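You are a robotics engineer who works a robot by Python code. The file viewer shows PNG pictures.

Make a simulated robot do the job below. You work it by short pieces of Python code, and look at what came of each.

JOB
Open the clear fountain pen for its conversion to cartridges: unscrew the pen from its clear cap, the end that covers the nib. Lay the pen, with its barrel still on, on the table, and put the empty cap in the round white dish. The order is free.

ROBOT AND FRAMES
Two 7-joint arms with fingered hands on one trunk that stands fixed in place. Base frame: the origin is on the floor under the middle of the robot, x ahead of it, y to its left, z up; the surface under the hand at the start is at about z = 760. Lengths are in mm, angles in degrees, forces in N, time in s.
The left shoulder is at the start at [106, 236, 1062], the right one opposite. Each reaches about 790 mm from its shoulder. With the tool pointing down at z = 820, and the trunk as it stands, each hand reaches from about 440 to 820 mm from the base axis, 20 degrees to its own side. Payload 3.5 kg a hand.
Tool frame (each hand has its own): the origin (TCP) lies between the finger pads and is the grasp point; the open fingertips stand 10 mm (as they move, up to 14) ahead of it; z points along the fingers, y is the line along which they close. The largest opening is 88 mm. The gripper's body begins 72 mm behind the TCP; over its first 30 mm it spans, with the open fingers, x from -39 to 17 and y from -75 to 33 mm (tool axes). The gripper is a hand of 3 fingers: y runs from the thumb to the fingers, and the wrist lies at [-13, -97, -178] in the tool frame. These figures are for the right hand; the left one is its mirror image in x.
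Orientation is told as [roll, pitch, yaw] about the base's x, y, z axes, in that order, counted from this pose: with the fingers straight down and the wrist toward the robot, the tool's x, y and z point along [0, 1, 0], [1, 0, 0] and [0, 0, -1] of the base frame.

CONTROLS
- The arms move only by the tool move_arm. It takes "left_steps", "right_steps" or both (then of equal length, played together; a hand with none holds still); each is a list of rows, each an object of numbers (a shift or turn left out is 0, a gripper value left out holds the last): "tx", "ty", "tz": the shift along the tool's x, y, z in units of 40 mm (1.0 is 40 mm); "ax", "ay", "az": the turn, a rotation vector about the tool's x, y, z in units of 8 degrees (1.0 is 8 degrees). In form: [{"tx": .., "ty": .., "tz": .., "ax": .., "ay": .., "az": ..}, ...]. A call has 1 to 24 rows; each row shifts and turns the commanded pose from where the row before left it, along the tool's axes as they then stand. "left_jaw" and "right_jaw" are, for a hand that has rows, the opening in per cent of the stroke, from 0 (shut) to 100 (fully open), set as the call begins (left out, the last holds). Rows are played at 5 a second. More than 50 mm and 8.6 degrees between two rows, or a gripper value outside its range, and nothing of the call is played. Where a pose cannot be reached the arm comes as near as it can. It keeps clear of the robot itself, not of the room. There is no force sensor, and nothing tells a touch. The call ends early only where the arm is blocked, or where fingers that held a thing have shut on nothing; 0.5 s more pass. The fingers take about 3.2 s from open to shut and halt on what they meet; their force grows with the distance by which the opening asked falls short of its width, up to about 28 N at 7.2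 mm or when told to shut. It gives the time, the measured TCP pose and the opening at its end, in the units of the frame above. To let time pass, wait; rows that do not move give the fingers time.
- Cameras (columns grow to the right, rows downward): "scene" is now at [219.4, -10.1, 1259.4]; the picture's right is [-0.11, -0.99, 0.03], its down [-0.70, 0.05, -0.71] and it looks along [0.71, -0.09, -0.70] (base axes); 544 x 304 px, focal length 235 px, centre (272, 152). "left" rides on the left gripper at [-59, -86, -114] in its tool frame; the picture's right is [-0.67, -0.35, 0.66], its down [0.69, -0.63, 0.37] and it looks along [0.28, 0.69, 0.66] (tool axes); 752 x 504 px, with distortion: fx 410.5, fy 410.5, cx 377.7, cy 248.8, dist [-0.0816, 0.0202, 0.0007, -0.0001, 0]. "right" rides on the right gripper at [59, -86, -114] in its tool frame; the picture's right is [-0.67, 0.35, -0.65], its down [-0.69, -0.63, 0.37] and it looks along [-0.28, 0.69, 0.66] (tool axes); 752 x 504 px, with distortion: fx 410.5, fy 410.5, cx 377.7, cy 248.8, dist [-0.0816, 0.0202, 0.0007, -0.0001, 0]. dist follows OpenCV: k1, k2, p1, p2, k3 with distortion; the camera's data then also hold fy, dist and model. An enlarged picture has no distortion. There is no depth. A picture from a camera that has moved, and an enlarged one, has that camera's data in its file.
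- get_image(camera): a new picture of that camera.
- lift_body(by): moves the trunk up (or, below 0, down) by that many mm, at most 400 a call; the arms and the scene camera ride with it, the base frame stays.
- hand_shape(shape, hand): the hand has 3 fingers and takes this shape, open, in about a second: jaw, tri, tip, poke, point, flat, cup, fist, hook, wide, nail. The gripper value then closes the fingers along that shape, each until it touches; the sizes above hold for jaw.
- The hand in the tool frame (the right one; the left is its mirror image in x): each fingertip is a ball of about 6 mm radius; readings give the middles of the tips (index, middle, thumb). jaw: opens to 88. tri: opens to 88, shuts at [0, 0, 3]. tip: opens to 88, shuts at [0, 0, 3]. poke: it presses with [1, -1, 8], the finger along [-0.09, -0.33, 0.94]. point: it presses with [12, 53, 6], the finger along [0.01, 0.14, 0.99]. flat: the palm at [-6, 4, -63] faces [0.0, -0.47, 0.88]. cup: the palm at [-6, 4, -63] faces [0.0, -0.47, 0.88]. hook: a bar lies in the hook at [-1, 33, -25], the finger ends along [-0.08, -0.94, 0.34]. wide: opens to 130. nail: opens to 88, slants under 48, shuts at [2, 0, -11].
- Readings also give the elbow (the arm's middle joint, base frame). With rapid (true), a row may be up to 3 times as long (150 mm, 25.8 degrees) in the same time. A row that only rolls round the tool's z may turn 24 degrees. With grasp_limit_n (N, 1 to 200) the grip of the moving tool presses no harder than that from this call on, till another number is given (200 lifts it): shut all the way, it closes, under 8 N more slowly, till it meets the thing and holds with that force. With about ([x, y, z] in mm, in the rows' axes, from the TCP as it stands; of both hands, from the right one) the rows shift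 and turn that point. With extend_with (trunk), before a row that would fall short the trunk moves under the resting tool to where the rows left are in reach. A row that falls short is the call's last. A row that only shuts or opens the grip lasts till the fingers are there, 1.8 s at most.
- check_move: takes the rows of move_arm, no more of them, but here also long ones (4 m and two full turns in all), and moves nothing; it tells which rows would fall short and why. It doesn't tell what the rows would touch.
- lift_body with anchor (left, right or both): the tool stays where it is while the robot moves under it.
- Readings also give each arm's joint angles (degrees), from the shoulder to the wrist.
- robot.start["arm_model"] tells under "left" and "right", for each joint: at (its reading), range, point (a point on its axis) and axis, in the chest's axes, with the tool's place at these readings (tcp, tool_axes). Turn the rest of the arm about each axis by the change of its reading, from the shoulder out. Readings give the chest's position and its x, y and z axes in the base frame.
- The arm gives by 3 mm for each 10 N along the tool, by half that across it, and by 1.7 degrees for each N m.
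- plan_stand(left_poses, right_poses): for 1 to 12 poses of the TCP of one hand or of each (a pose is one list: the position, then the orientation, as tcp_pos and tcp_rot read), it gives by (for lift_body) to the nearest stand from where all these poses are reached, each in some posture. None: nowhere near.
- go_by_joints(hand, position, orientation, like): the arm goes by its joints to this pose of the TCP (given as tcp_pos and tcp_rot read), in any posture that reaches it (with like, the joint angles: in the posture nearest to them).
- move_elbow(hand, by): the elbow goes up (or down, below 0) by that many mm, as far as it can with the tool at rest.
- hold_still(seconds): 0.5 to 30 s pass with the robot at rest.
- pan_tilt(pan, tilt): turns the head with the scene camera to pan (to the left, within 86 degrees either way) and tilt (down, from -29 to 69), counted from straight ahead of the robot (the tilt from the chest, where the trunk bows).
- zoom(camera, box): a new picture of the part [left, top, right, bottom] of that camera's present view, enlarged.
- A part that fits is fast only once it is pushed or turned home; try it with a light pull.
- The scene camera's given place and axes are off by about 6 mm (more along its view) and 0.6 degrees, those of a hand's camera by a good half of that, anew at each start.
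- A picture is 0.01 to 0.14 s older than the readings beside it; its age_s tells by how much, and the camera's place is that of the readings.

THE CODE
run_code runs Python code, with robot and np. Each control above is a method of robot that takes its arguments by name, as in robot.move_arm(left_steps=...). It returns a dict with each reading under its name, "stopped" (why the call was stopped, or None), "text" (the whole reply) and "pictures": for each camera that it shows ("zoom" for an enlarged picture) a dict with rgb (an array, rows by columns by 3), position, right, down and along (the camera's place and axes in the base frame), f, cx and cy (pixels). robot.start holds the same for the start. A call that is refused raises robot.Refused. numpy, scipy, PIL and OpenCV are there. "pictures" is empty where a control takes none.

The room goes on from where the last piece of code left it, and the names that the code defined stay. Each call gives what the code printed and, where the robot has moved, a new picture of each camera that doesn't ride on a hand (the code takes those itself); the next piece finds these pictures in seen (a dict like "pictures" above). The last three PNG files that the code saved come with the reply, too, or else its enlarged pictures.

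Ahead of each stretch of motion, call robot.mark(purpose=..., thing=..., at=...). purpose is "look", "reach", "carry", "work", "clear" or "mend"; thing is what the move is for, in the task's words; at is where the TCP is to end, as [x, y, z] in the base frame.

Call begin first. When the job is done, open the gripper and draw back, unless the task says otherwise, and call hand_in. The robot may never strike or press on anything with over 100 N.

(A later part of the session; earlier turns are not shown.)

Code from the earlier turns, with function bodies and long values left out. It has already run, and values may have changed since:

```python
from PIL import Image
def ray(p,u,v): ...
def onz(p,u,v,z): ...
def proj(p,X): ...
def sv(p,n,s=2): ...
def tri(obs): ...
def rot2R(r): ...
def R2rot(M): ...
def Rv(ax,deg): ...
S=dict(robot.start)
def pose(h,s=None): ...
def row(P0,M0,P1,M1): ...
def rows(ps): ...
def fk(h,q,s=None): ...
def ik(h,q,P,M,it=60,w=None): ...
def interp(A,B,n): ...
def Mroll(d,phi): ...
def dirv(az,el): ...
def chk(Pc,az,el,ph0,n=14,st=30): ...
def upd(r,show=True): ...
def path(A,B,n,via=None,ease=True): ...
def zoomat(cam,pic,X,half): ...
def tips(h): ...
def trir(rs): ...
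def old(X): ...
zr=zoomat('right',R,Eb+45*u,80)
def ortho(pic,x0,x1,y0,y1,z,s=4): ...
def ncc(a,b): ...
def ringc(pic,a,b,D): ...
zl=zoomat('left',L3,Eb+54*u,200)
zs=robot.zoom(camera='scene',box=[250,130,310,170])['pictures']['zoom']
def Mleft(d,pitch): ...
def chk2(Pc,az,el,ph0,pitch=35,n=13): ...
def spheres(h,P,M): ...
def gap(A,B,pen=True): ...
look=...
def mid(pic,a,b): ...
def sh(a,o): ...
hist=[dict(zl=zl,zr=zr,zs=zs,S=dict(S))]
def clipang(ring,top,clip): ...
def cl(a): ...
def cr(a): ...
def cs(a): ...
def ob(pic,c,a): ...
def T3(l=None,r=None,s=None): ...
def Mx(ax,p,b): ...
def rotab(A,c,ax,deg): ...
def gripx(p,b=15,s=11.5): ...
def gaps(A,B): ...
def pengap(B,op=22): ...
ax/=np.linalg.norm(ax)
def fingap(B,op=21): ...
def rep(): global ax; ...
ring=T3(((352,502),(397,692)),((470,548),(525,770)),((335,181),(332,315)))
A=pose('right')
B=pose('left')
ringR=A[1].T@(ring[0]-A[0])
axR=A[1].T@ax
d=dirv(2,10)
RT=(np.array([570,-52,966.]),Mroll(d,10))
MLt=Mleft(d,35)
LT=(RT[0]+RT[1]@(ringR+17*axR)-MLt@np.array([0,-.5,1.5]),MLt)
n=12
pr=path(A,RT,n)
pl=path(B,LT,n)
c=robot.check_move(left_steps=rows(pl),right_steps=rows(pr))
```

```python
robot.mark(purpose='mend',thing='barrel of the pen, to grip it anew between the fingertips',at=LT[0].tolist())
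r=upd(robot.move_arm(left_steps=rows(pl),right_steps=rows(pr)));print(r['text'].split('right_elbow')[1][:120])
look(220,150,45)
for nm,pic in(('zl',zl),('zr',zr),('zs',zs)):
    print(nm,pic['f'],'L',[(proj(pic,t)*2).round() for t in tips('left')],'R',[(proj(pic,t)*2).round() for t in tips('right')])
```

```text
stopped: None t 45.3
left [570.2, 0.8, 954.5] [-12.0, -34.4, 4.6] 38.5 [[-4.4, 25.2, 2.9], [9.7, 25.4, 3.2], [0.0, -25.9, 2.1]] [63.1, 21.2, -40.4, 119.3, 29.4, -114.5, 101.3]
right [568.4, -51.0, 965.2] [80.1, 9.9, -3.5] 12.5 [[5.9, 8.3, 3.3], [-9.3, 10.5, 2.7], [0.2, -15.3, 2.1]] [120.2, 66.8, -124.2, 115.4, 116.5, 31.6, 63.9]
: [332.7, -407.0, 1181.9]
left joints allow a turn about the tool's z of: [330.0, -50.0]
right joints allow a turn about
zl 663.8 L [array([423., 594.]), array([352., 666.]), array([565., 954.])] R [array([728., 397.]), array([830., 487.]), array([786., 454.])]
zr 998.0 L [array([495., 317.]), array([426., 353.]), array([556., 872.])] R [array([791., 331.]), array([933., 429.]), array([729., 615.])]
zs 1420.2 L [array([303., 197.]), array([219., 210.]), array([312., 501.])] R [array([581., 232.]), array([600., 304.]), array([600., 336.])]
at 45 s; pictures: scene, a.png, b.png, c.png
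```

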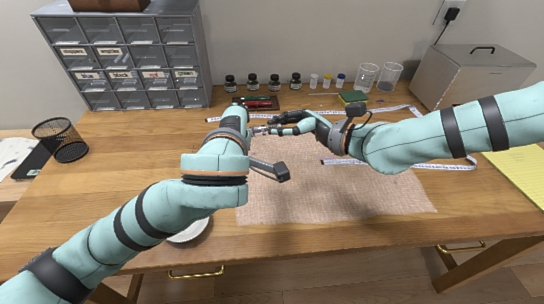

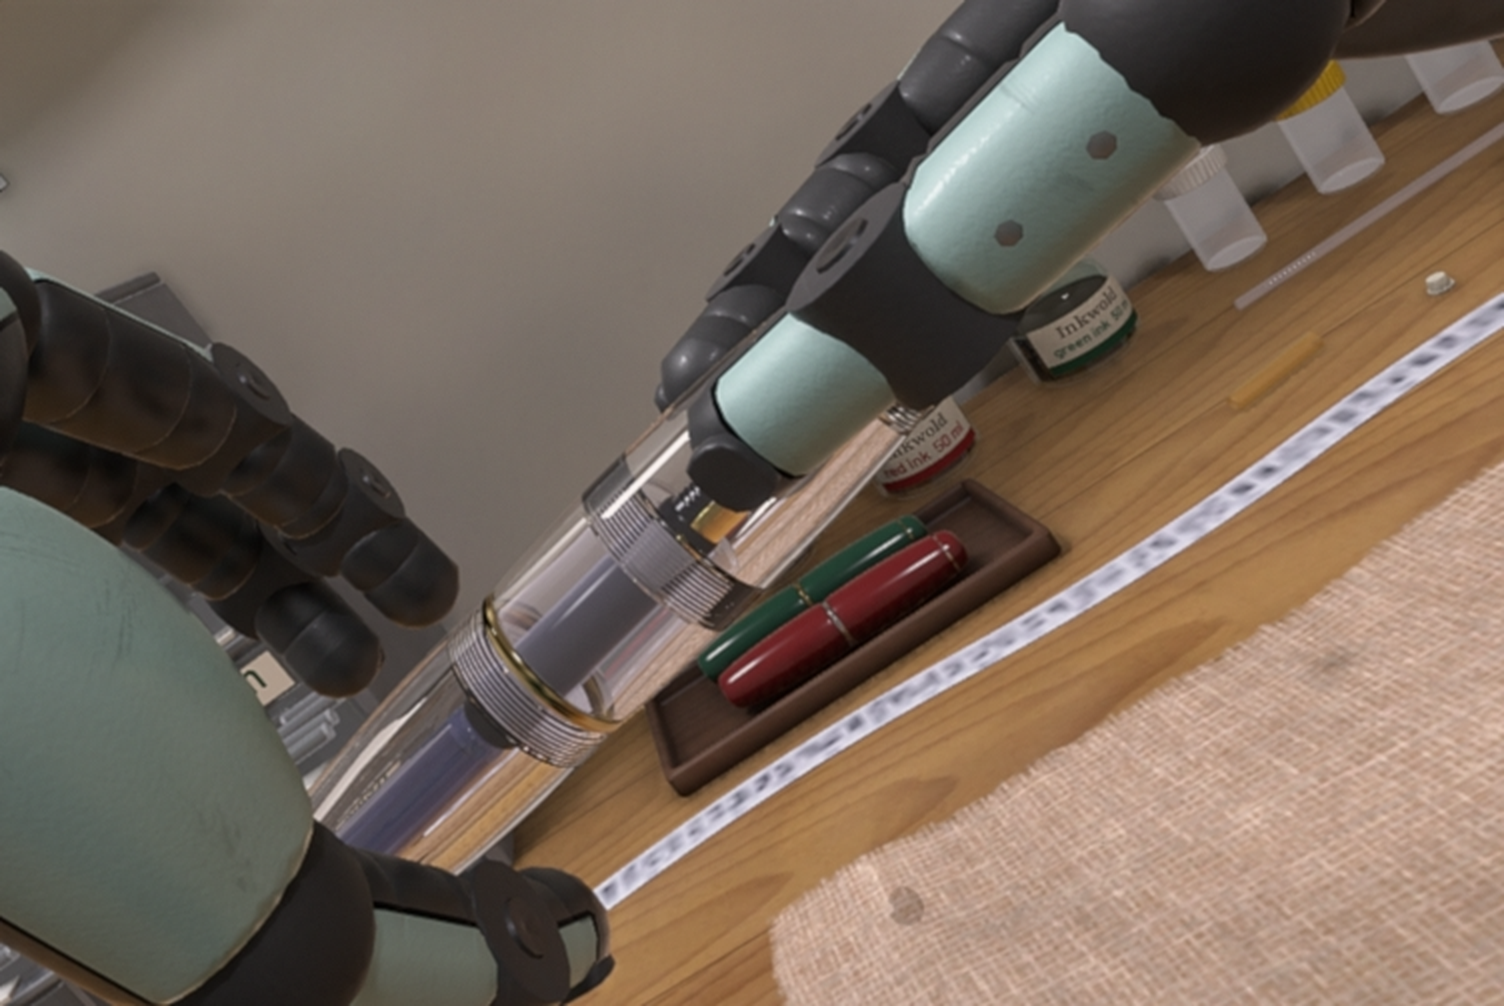

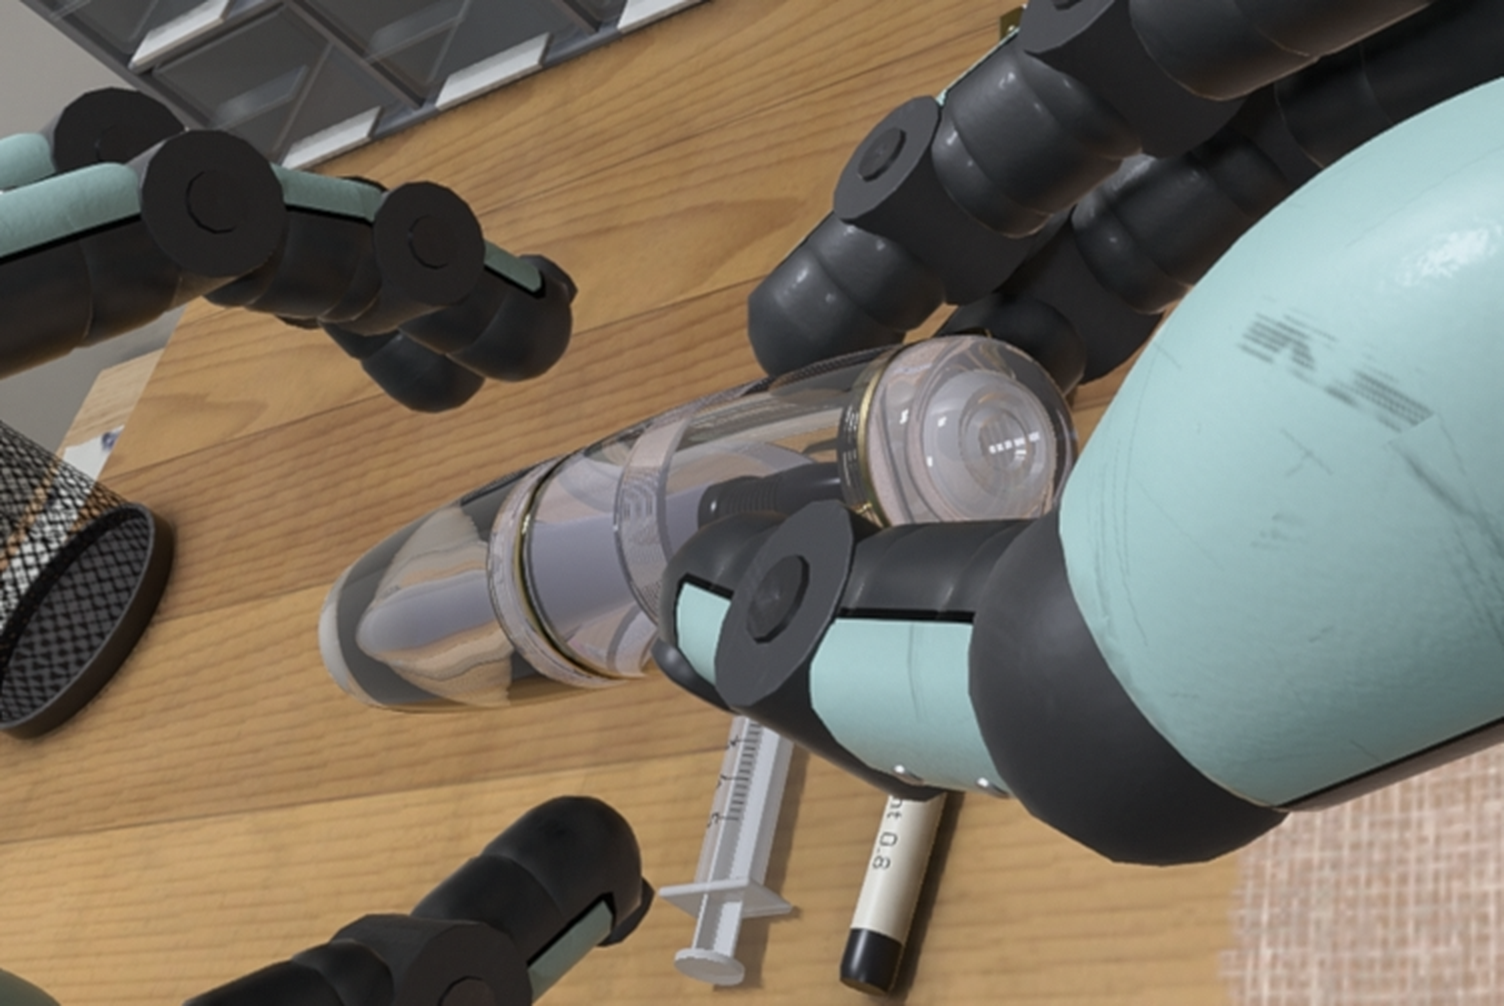

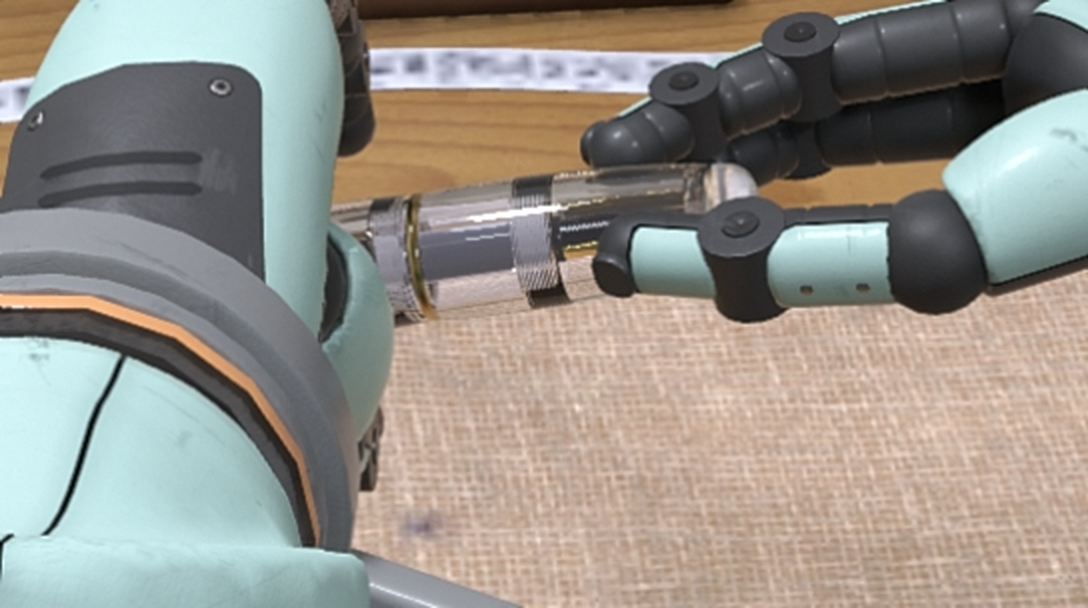

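```python
ring=T3(((490,597),(619,722)),((568,455),(622,678)),((416,195),(436,317)))
top=T3(None,((918,341),(985,563)),((714,165),(730,275)))
rep();Pl_,Ml_=pose('left')
for nm,l,r_ in(('idx',(412,580),(517,325)),('mid',(335,648),(433,360)),('th',(553,925),(580,860))):
    X=T3(l,r_);print(nm,Ml_.T@(X[0]-Pl_),X[1])
o,dd=ray(zr,(352-9)/2,632/2);ts=np.arange(150,260,.2);pts=o+np.outer(ts,dd);bend=pts[np.argmin(abs((pts-ring[0])@ax-51))];print('barrel end',Ml_.T@(bend-Pl_))
print([Ml_.T@(ring[0]+s*ax-Pl_) for s in(12,17,26)])
```

```text
ring (array([568.79, -14.8 , 955.78]), [0.5, 0.7, 0.7]) [array([-15.63,  -1.47,   0.71]), array([-3.24, -0.18, 37.26])]
top (array([564.93, -62.9 , 964.47]), [1.0, 1.0]) [array([-64.63,  -2.91,  -0.66]), array([ -3.25,  -2.57, -11.71])]
49.031491014655934
[ 0.08  0.98 -0.18] [array([1.  , 0.03, 0.03]), array([0.  , 0.05, 1.  ])]
idx [-2.69 25.11  4.62] [0.8, 0.8]
mid [11.48 25.38  3.42] [0.5, 0.5]
th [  0.97 -24.83   3.92] [0.7, 0.7]
barrel end [35.28  1.62  3.14]
[array([-3.64, -1.12,  1.04]), array([ 1.35, -0.97,  1.18]), array([10.34, -0.71,  1.43])]
at 45 s; pictures: none, as the robot has not moved
```

```python
r=upd(robot.move_arm(left_steps=[dict(tz=-1.7/40)]+[{}]*6,left_jaw=0,grasp_limit_n=200))
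look(220,150,45)
```

```text
stopped: None t 47.2
left [569.6, 1.2, 954.7] [-12.0, -34.4, 4.6] 12.4 [[-4.8, 4.8, -0.1], [8.5, 4.7, -1.4], [0.2, 1.9, -3.3]] [63.1, 21.1, -40.1, 119.6, 29.7, -114.9, 101.2]
right [568.6, -51.4, 964.8] [80.0, 10.0, -3.6] 12.1 [[5.3, 8.0, 2.8], [-9.0, 11.6, 2.9], [0.2, -15.3, 2.1]] [120.2, 66.8, -124.3, 115.4, 116.6, 31.6, 63.8]
at 48 s; pictures: scene, a.png, b.png, c.png
```

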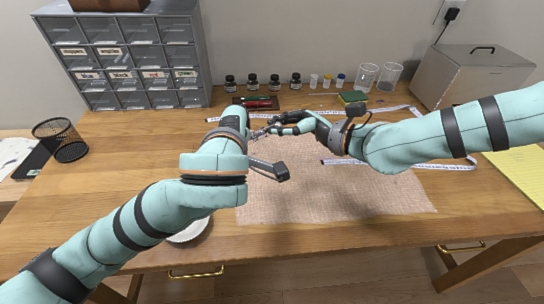

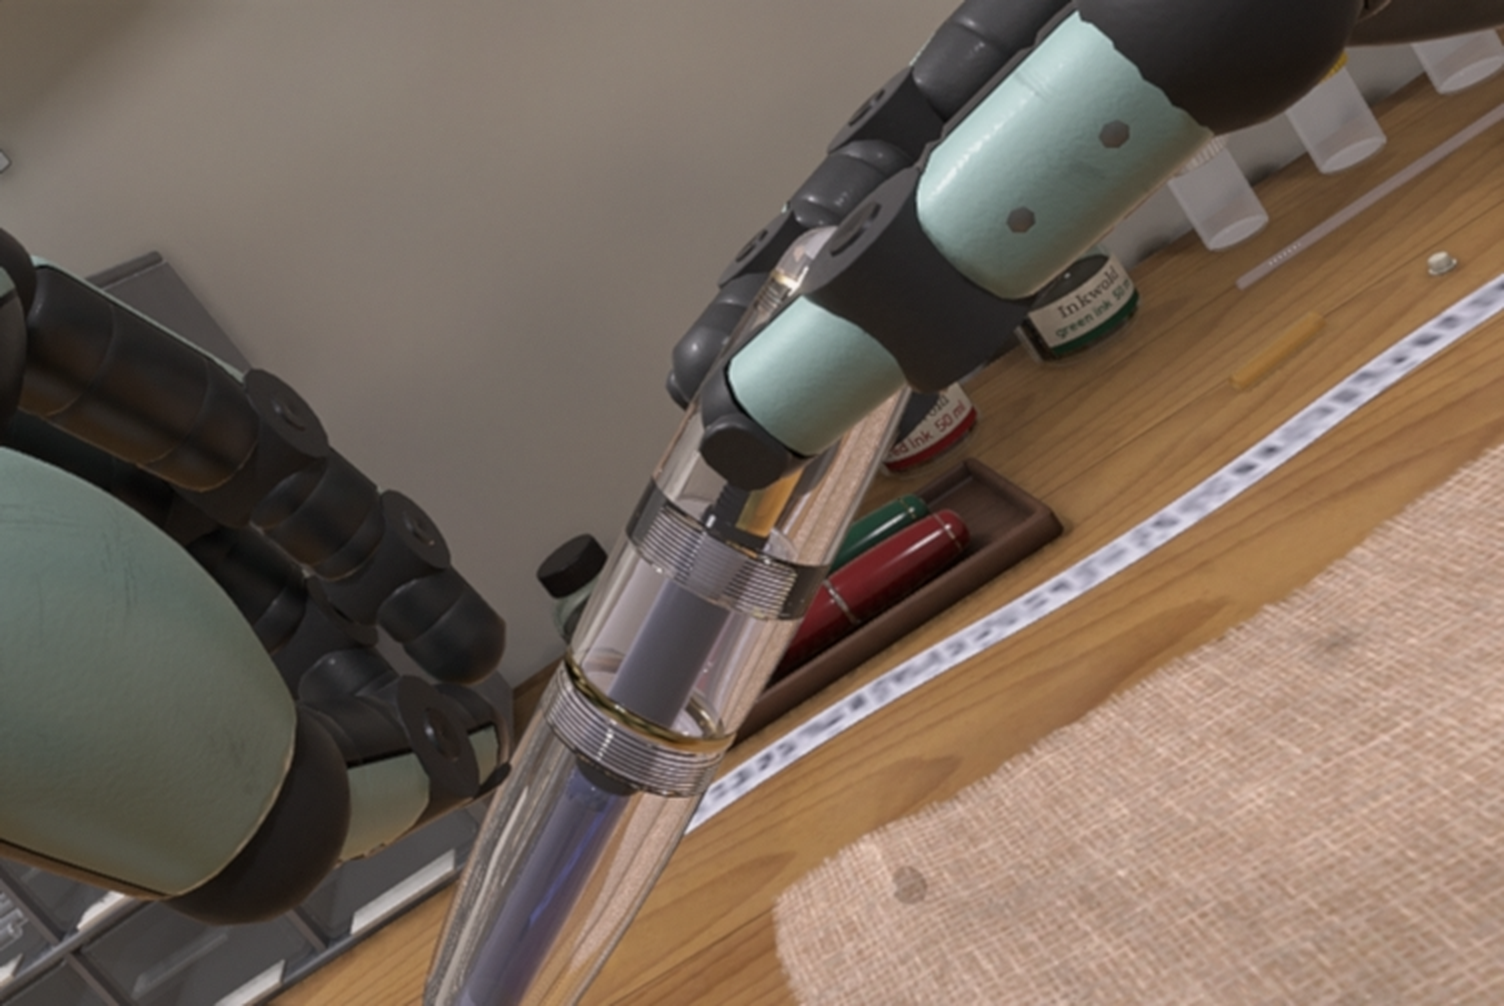

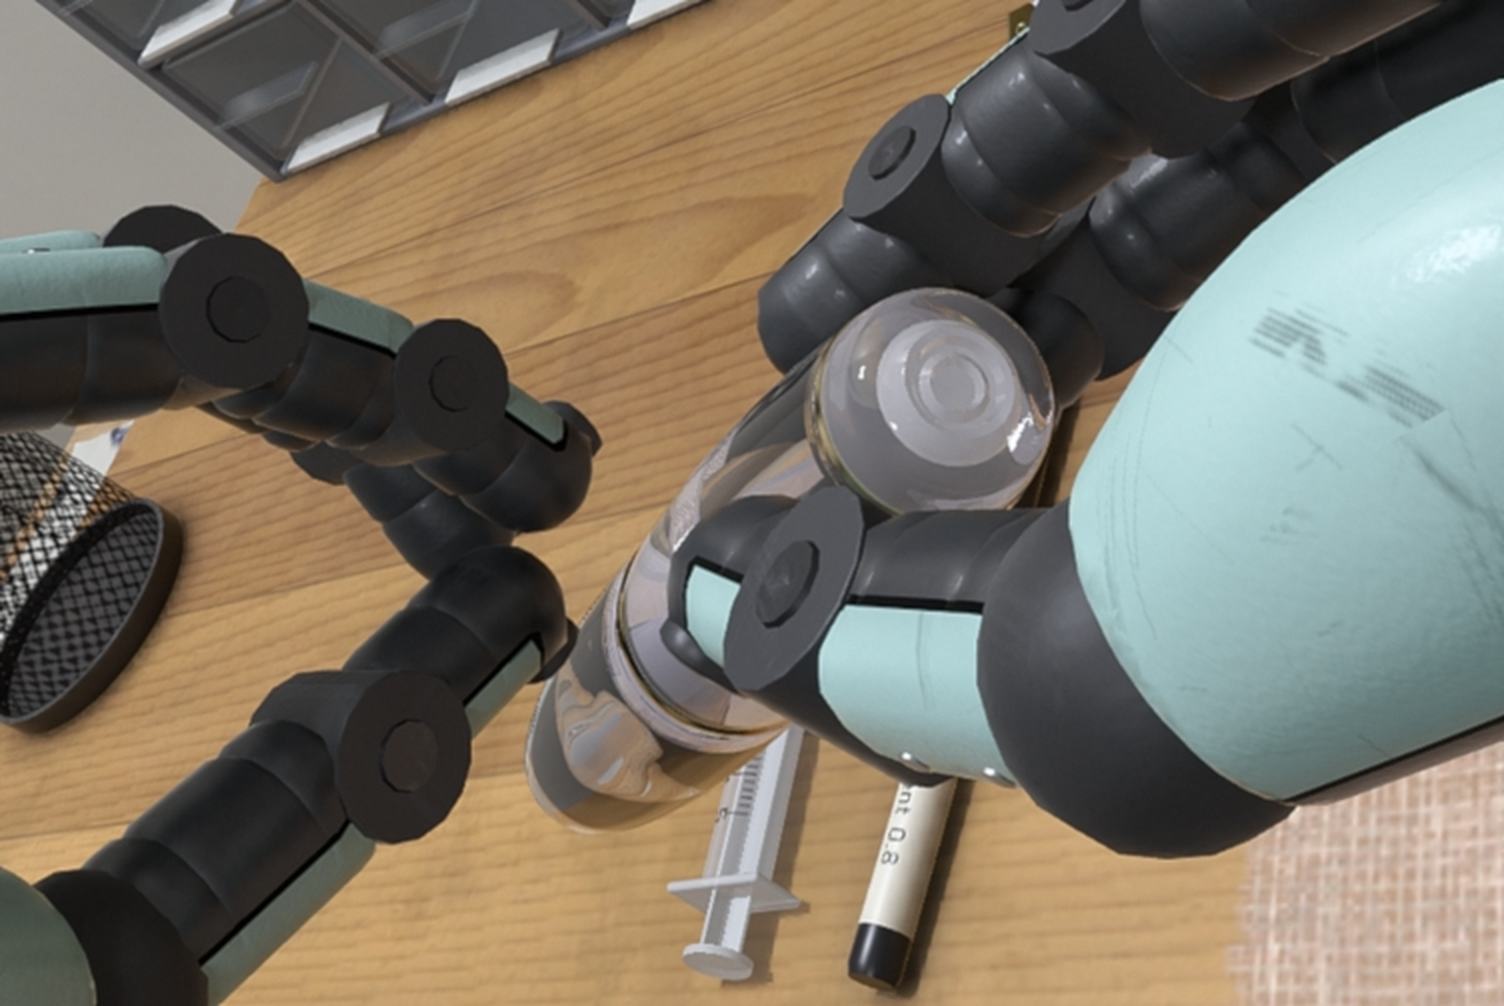

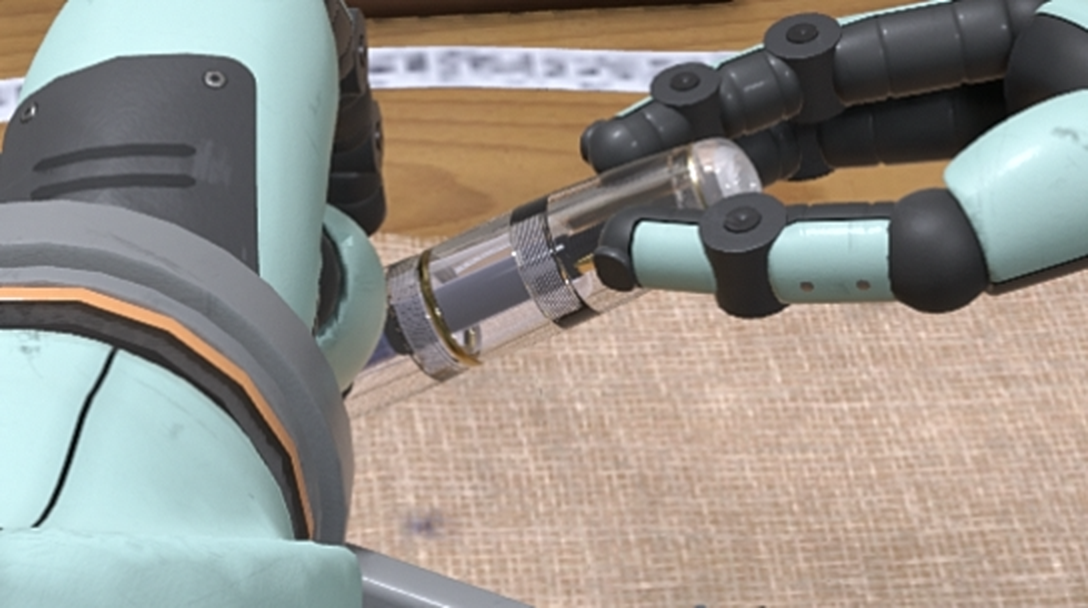

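```python
hist.append(dict(zl=zl,zr=zr,zs=zs,S=dict(S)))
ring=T3(((568,655),(733,738)),((643,552),(790,727)),((428,249),(479,362)))
top=T3(None,((822,352),(1035,470)),((690,143),(738,245))) if 0 else T3(None,(952,380),(740,178))
rep()
robot.mark(purpose='mend',thing='barrel of the pen, to grip it anew with less force',at=pose('left')[0].tolist())
r=upd(robot.move_arm(left_steps=[{}]*2,left_jaw=40))
look(220,150,45)
```

```text
ring (array([566.55, -19.86, 945.87]), [0.7, 0.6, 0.6]) [array([-19.33,  -8.89,   8.83]), array([-13.6 ,  -0.68,  34.24])]
top (array([566.84, -65.83, 970.29]), [0.3, 0.3]) [array([-68.76,   2.1 ,  -3.23]), array([  2.65,  -1.79, -15.2 ])]
52.05216074644944
[-0.01  0.88 -0.47] [array([ 0.95, -0.21,  0.23]), array([-0.31,  0.02,  0.95])]
stopped: None t 49.1
left [569.8, 1.0, 954.2] [-12.0, -34.4, 4.6] 35.2 [[-5.1, 22.3, 3.5], [8.7, 23.3, 3.4], [-0.5, -25.4, 1.7]] [63.1, 21.1, -40.1, 119.6, 29.6, -114.8, 101.2]
right [568.4, -51.0, 965.1] [80.1, 9.9, -3.6] 10.7 [[3.8, 8.9, 4.3], [-9.5, 12.7, 4.2], [0.7, -14.0, 2.0]] [120.2, 66.8, -124.2, 115.4, 116.5, 31.6, 63.9]
at 49 s; pictures: scene, a.png, b.png, c.png
```

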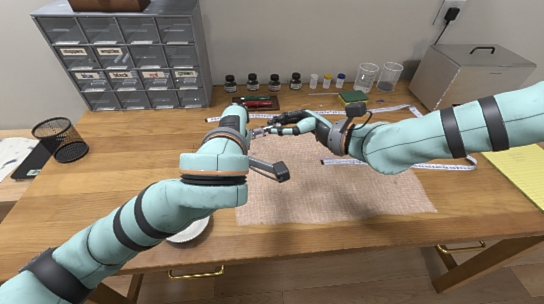

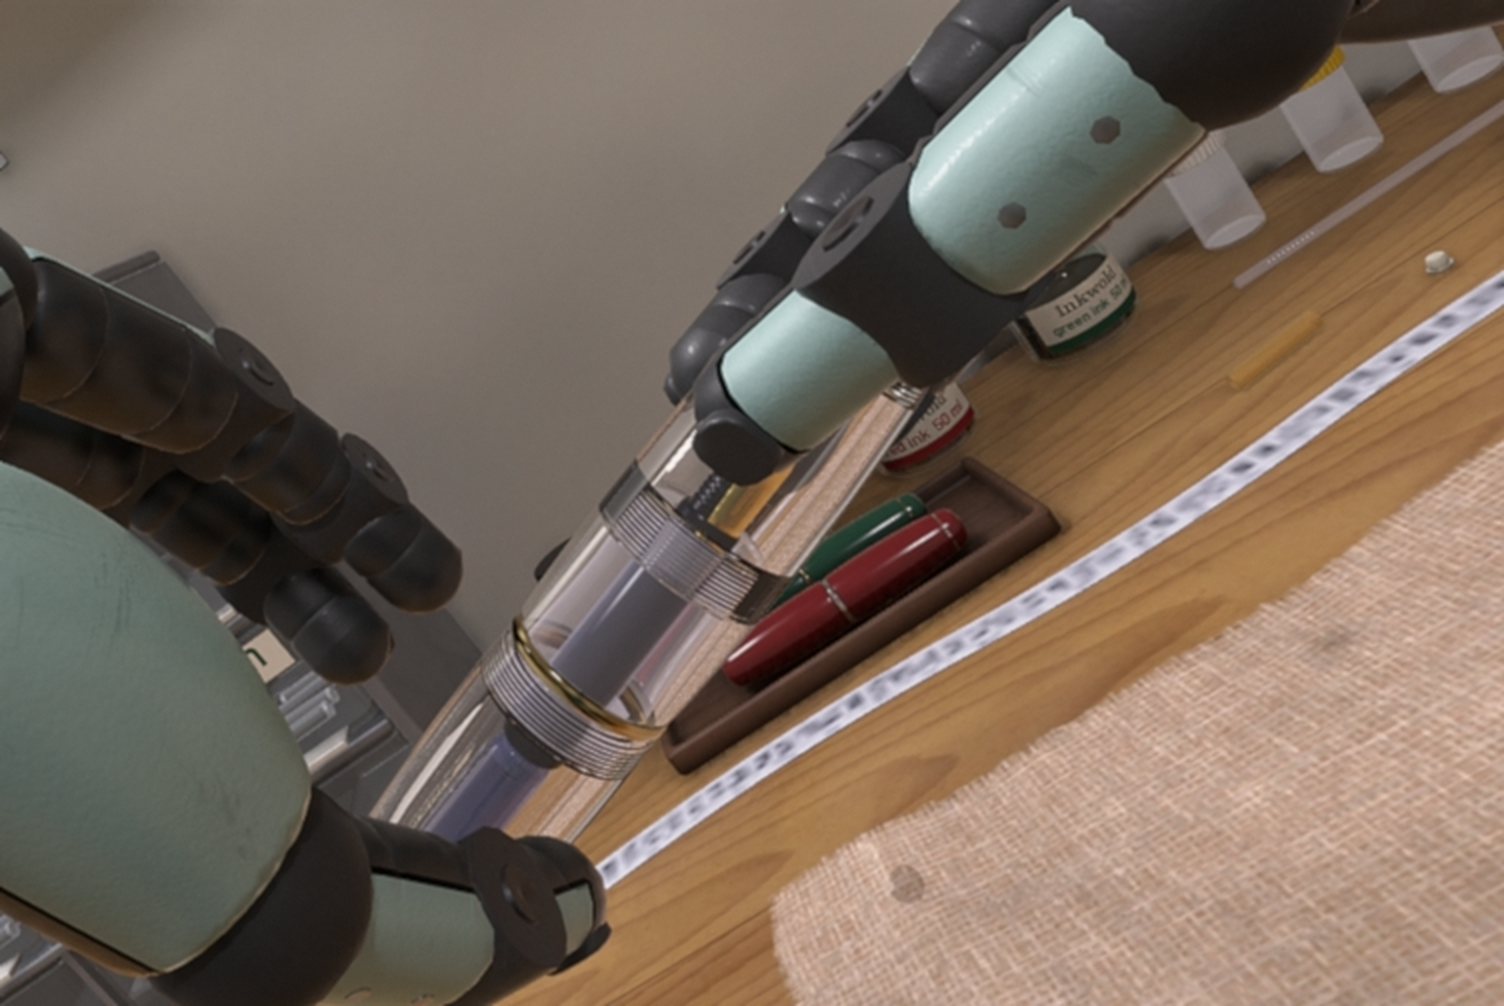

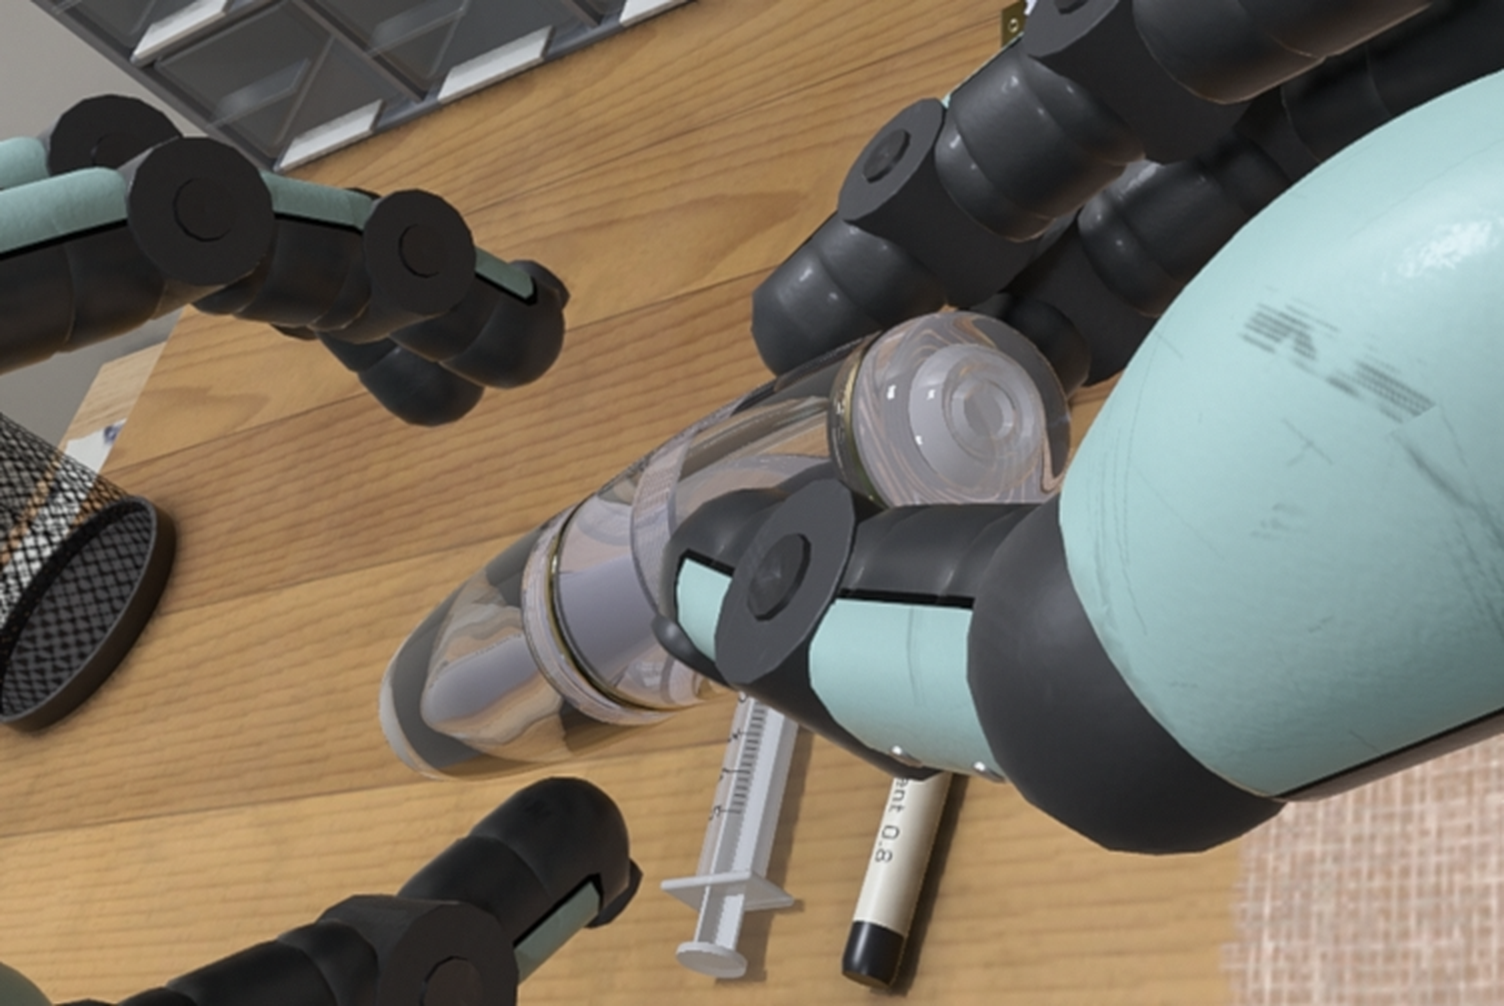

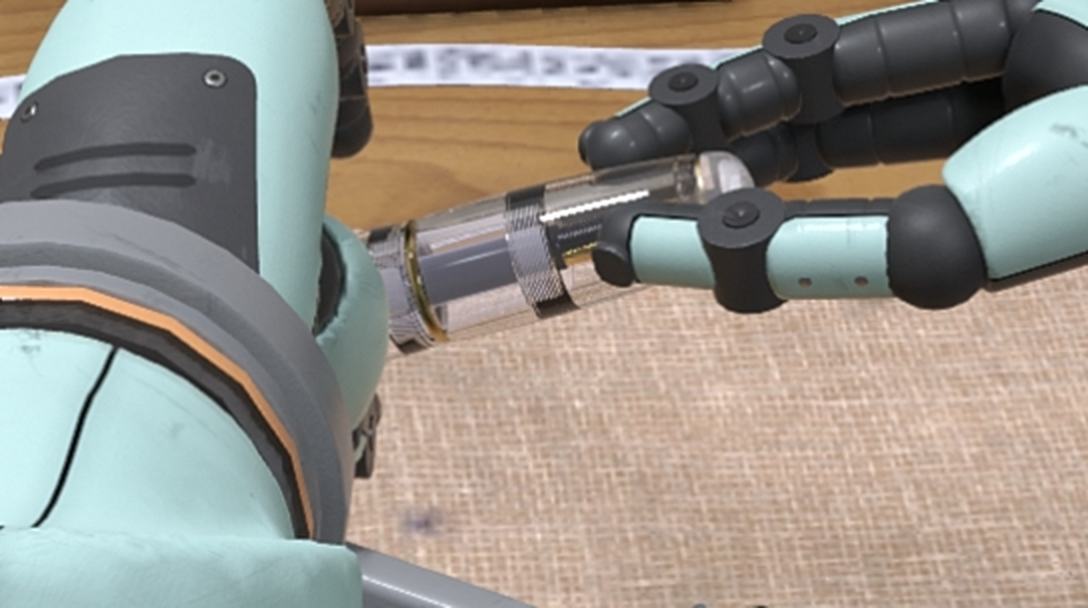

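```python
ring=T3(((518,619),(663,727)),((592,497),(705,700)),((412,220),(446,339)))
top=T3(None,(985,412),(738,185))
rep();Pl_,Ml_=pose('left')
for nm,l,r_ in(('idx',(415,565),(510,333)),('mid',(343,635),(435,372)),('th',(552,893),(570,843))):
    X=T3(l,r_);print(nm,Ml_.T@(X[0]-Pl_),X[1])
o,dd=ray(zr,(420-9)/2,712/2);ts=np.arange(150,260,.2);pts=o+np.outer(ts,dd);bend=pts[np.argmin(abs((pts-ring[0])@ax-51))];print('barrel end',Ml_.T@(bend-Pl_))
print([Ml_.T@(ring[0]+s*ax-Pl_) for s in(12,17,26,51)])
print([proj(zl,ring[0]+s*ax)*2 for s in (-20,-45)],cl((712,518)))
```

```text
ring (array([568.13, -16.11, 950.68]), [0.8, 0.3, 0.7]) [array([-16.3 ,  -4.49,   4.68]), array([-8.43,  0.06, 36.8 ])]
top (array([567.27, -66.13, 966.78]), [0.7, 0.7]) [array([-68.34,   0.58,  -0.66]), array([ -1.01,  -0.47, -15.23])]
52.55704973122863
[ 0.02  0.95 -0.31] [array([ 0.99, -0.1 ,  0.1 ]), array([-0.14,  0.01,  0.99])]
idx [-5.1  23.58  2.17] [0.7, 0.7]
mid [ 8.36 23.27  1.5 ] [0.6, 0.6]
th [ -1.98 -23.19   1.38] [0.6, 0.6]
barrel end [34.33 -8.19  9.05]
[array([-4.42, -5.65,  5.9 ]), array([ 0.53, -6.14,  6.41]), array([ 9.44, -7.01,  7.32]), array([34.19, -9.42,  9.86])]
[array([711.9 , 566.53]), array([866.93, 377.36])] (np.float64(722.509393006993), 543.5307692307692)
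at 49 s; pictures: none, as the robot has not moved
```

```python
ax=(bend-top[0]);ax/=np.linalg.norm(ax);print(ax)
MLt=Mleft(ax,35);LT=(ring[0]+15*ax-MLt@np.array([0,-.8,-.8]),MLt)
robot.mark(purpose='mend',thing='barrel of the pen, to grip it anew with less force',at=LT[0].tolist())
r=upd(robot.move_arm(left_steps=rows(path(pose('left'),LT,4)),left_jaw=33))
look(170,110,45)
```

```text
[ 0.02  0.96 -0.29]
stopped: None t 50.4
left [568.6, 1.4, 947.2] [-20.8, -33.2, 10.7] 30.1 [[-5.1, 20.0, 3.1], [7.7, 20.5, 4.2], [-0.4, -20.7, 1.8]] [60.6, 21.6, -40.1, 120.4, 26.8, -111.0, 106.4]
right [568.4, -51.1, 965.2] [80.1, 9.9, -3.6] 10.6 [[3.8, 8.9, 4.3], [-9.5, 12.7, 4.2], [-0.4, -14.7, 2.7]] [120.2, 66.8, -124.2, 115.4, 116.5, 31.5, 63.9]
at 50 s; pictures: scene, a.png, b.png, c.png
```

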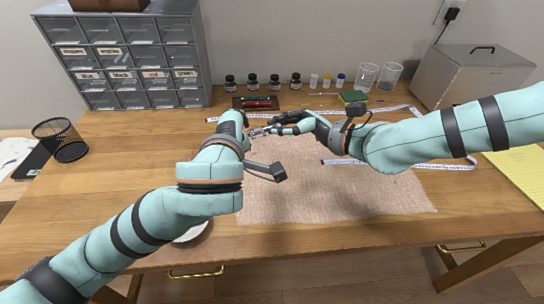

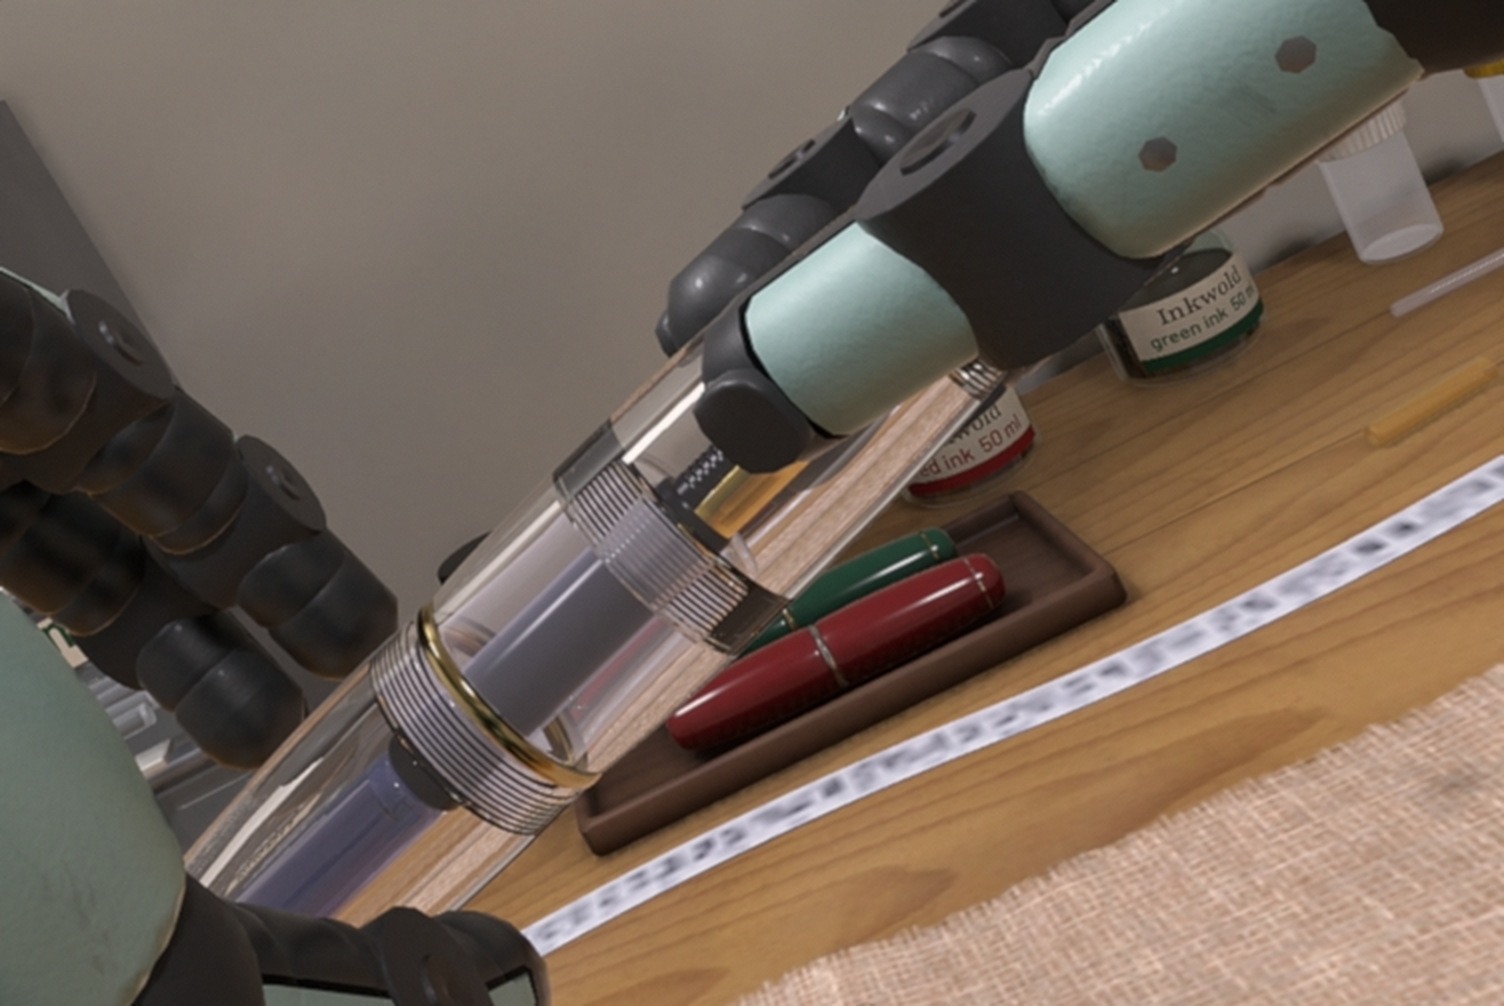

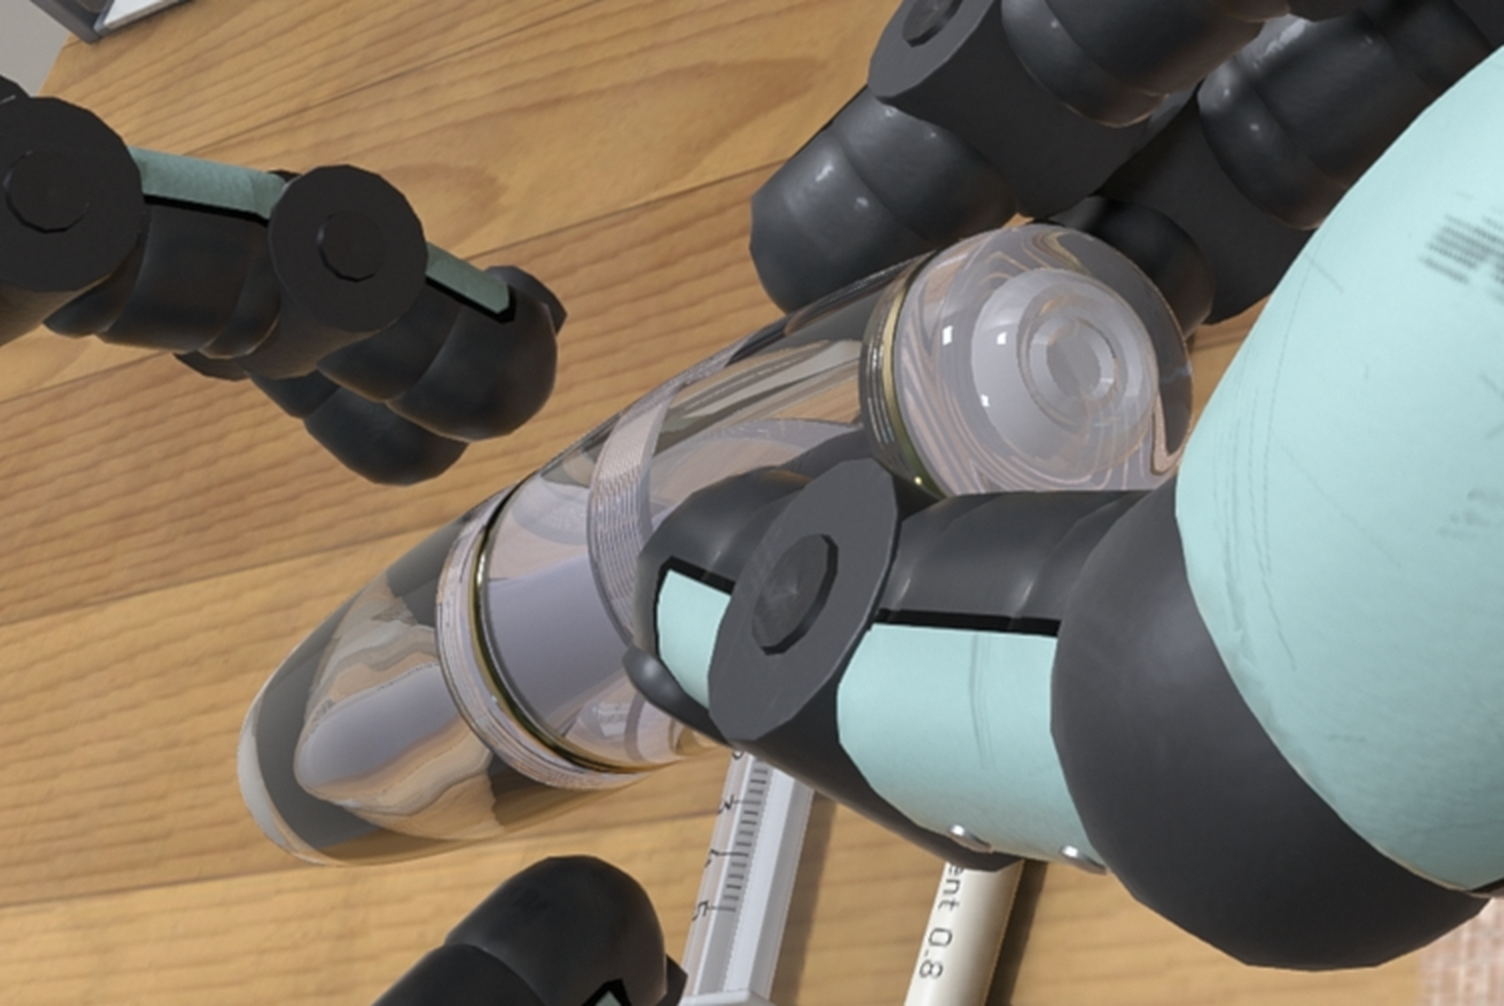

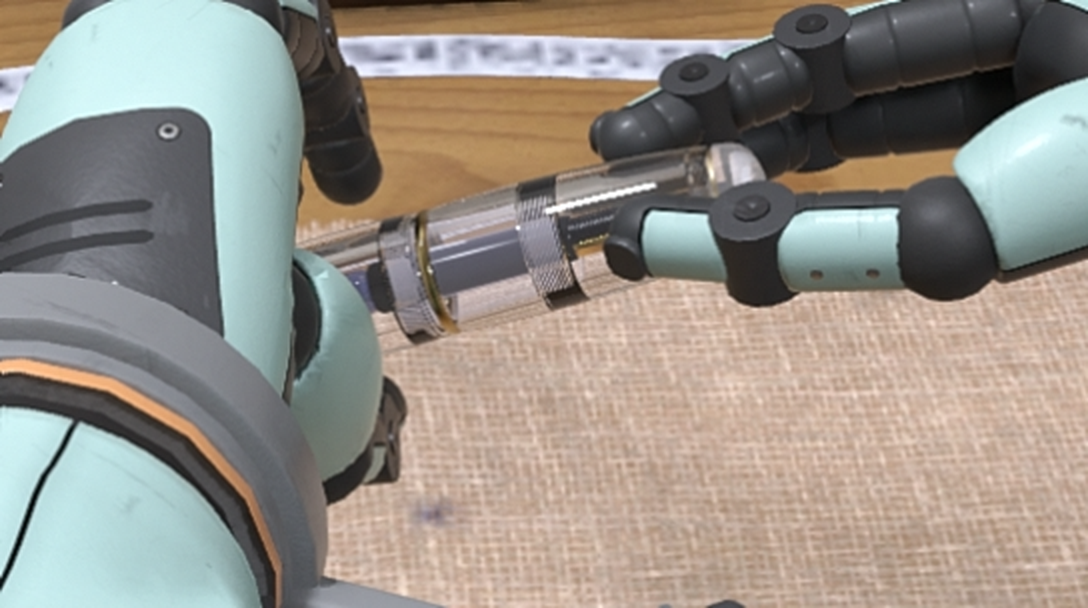

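```python
Pl_,Ml_=pose('left')
ring=T3(((428,607),(598,773)),((520,483),(670,762)),((424,210),(458,329)))
print('ring',Ml_.T@(ring[0]-Pl_),ring[1],'pen at 18',Ml_.T@(ring[0]+18*ax-Pl_))
zb=[]
for nm,l,r_ in(('idx',(335,615),(478,360)),('mid',(240,705),(395,415)),('th',(477,983),(575,945))):
    X=T3(l,r_);v=Ml_.T@(X[0]-Pl_);zb.append(v[2]);print(nm,v,X[1])
dep=(zb[0]+zb[1]+2*zb[2])/4-(Ml_.T@(ring[0]+18*ax-Pl_))[2];print('depth',dep)
def gripview():
    R=robot.get_image(camera='right')['pictures']['right'];return zoomat('right',R,Pl_-8*Ml_[:,0],110)['rgb']
g0=gripview()
if .8<dep<4:
    r=upd(robot.move_arm(left_steps=[{}]*5,left_jaw=0,grasp_limit_n=6))
    look(220,150,45);g1=gripview()
    Image.fromarray(np.hstack([g0,g1])).save('c.png')
```

```text
ring [-17.26  -1.57   0.66] [0.7, 0.3, 0.6] pen at 18 [ 0.74 -1.47  0.65]
idx [-3.99 21.    3.72] [0.7, 0.7]
mid [ 9.64 21.22  3.44] [0.5, 0.5]
th [ -0.59 -19.22   2.74] [0.7, 0.7]
depth 2.509386834905727
stopped: None t 52.7
left [568.3, 0.9, 946.6] [-20.8, -33.1, 10.6] 18.0 [[-4.8, 12.9, 3.1], [9.3, 12.7, 2.7], [-0.5, -16.9, 1.7]] [60.7, 21.6, -40.2, 120.2, 26.6, -110.9, 106.4]
right [568.3, -50.9, 965.1] [80.1, 9.9, -3.6] 9.9 [[5.3, 7.9, 4.2], [-9.5, 12.7, 4.2], [-1.5, -15.2, 2.1]] [120.2, 66.8, -124.2, 115.4, 116.5, 31.5, 64.0]
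at 53 s; pictures: scene, a.png, b.png, c.png
```

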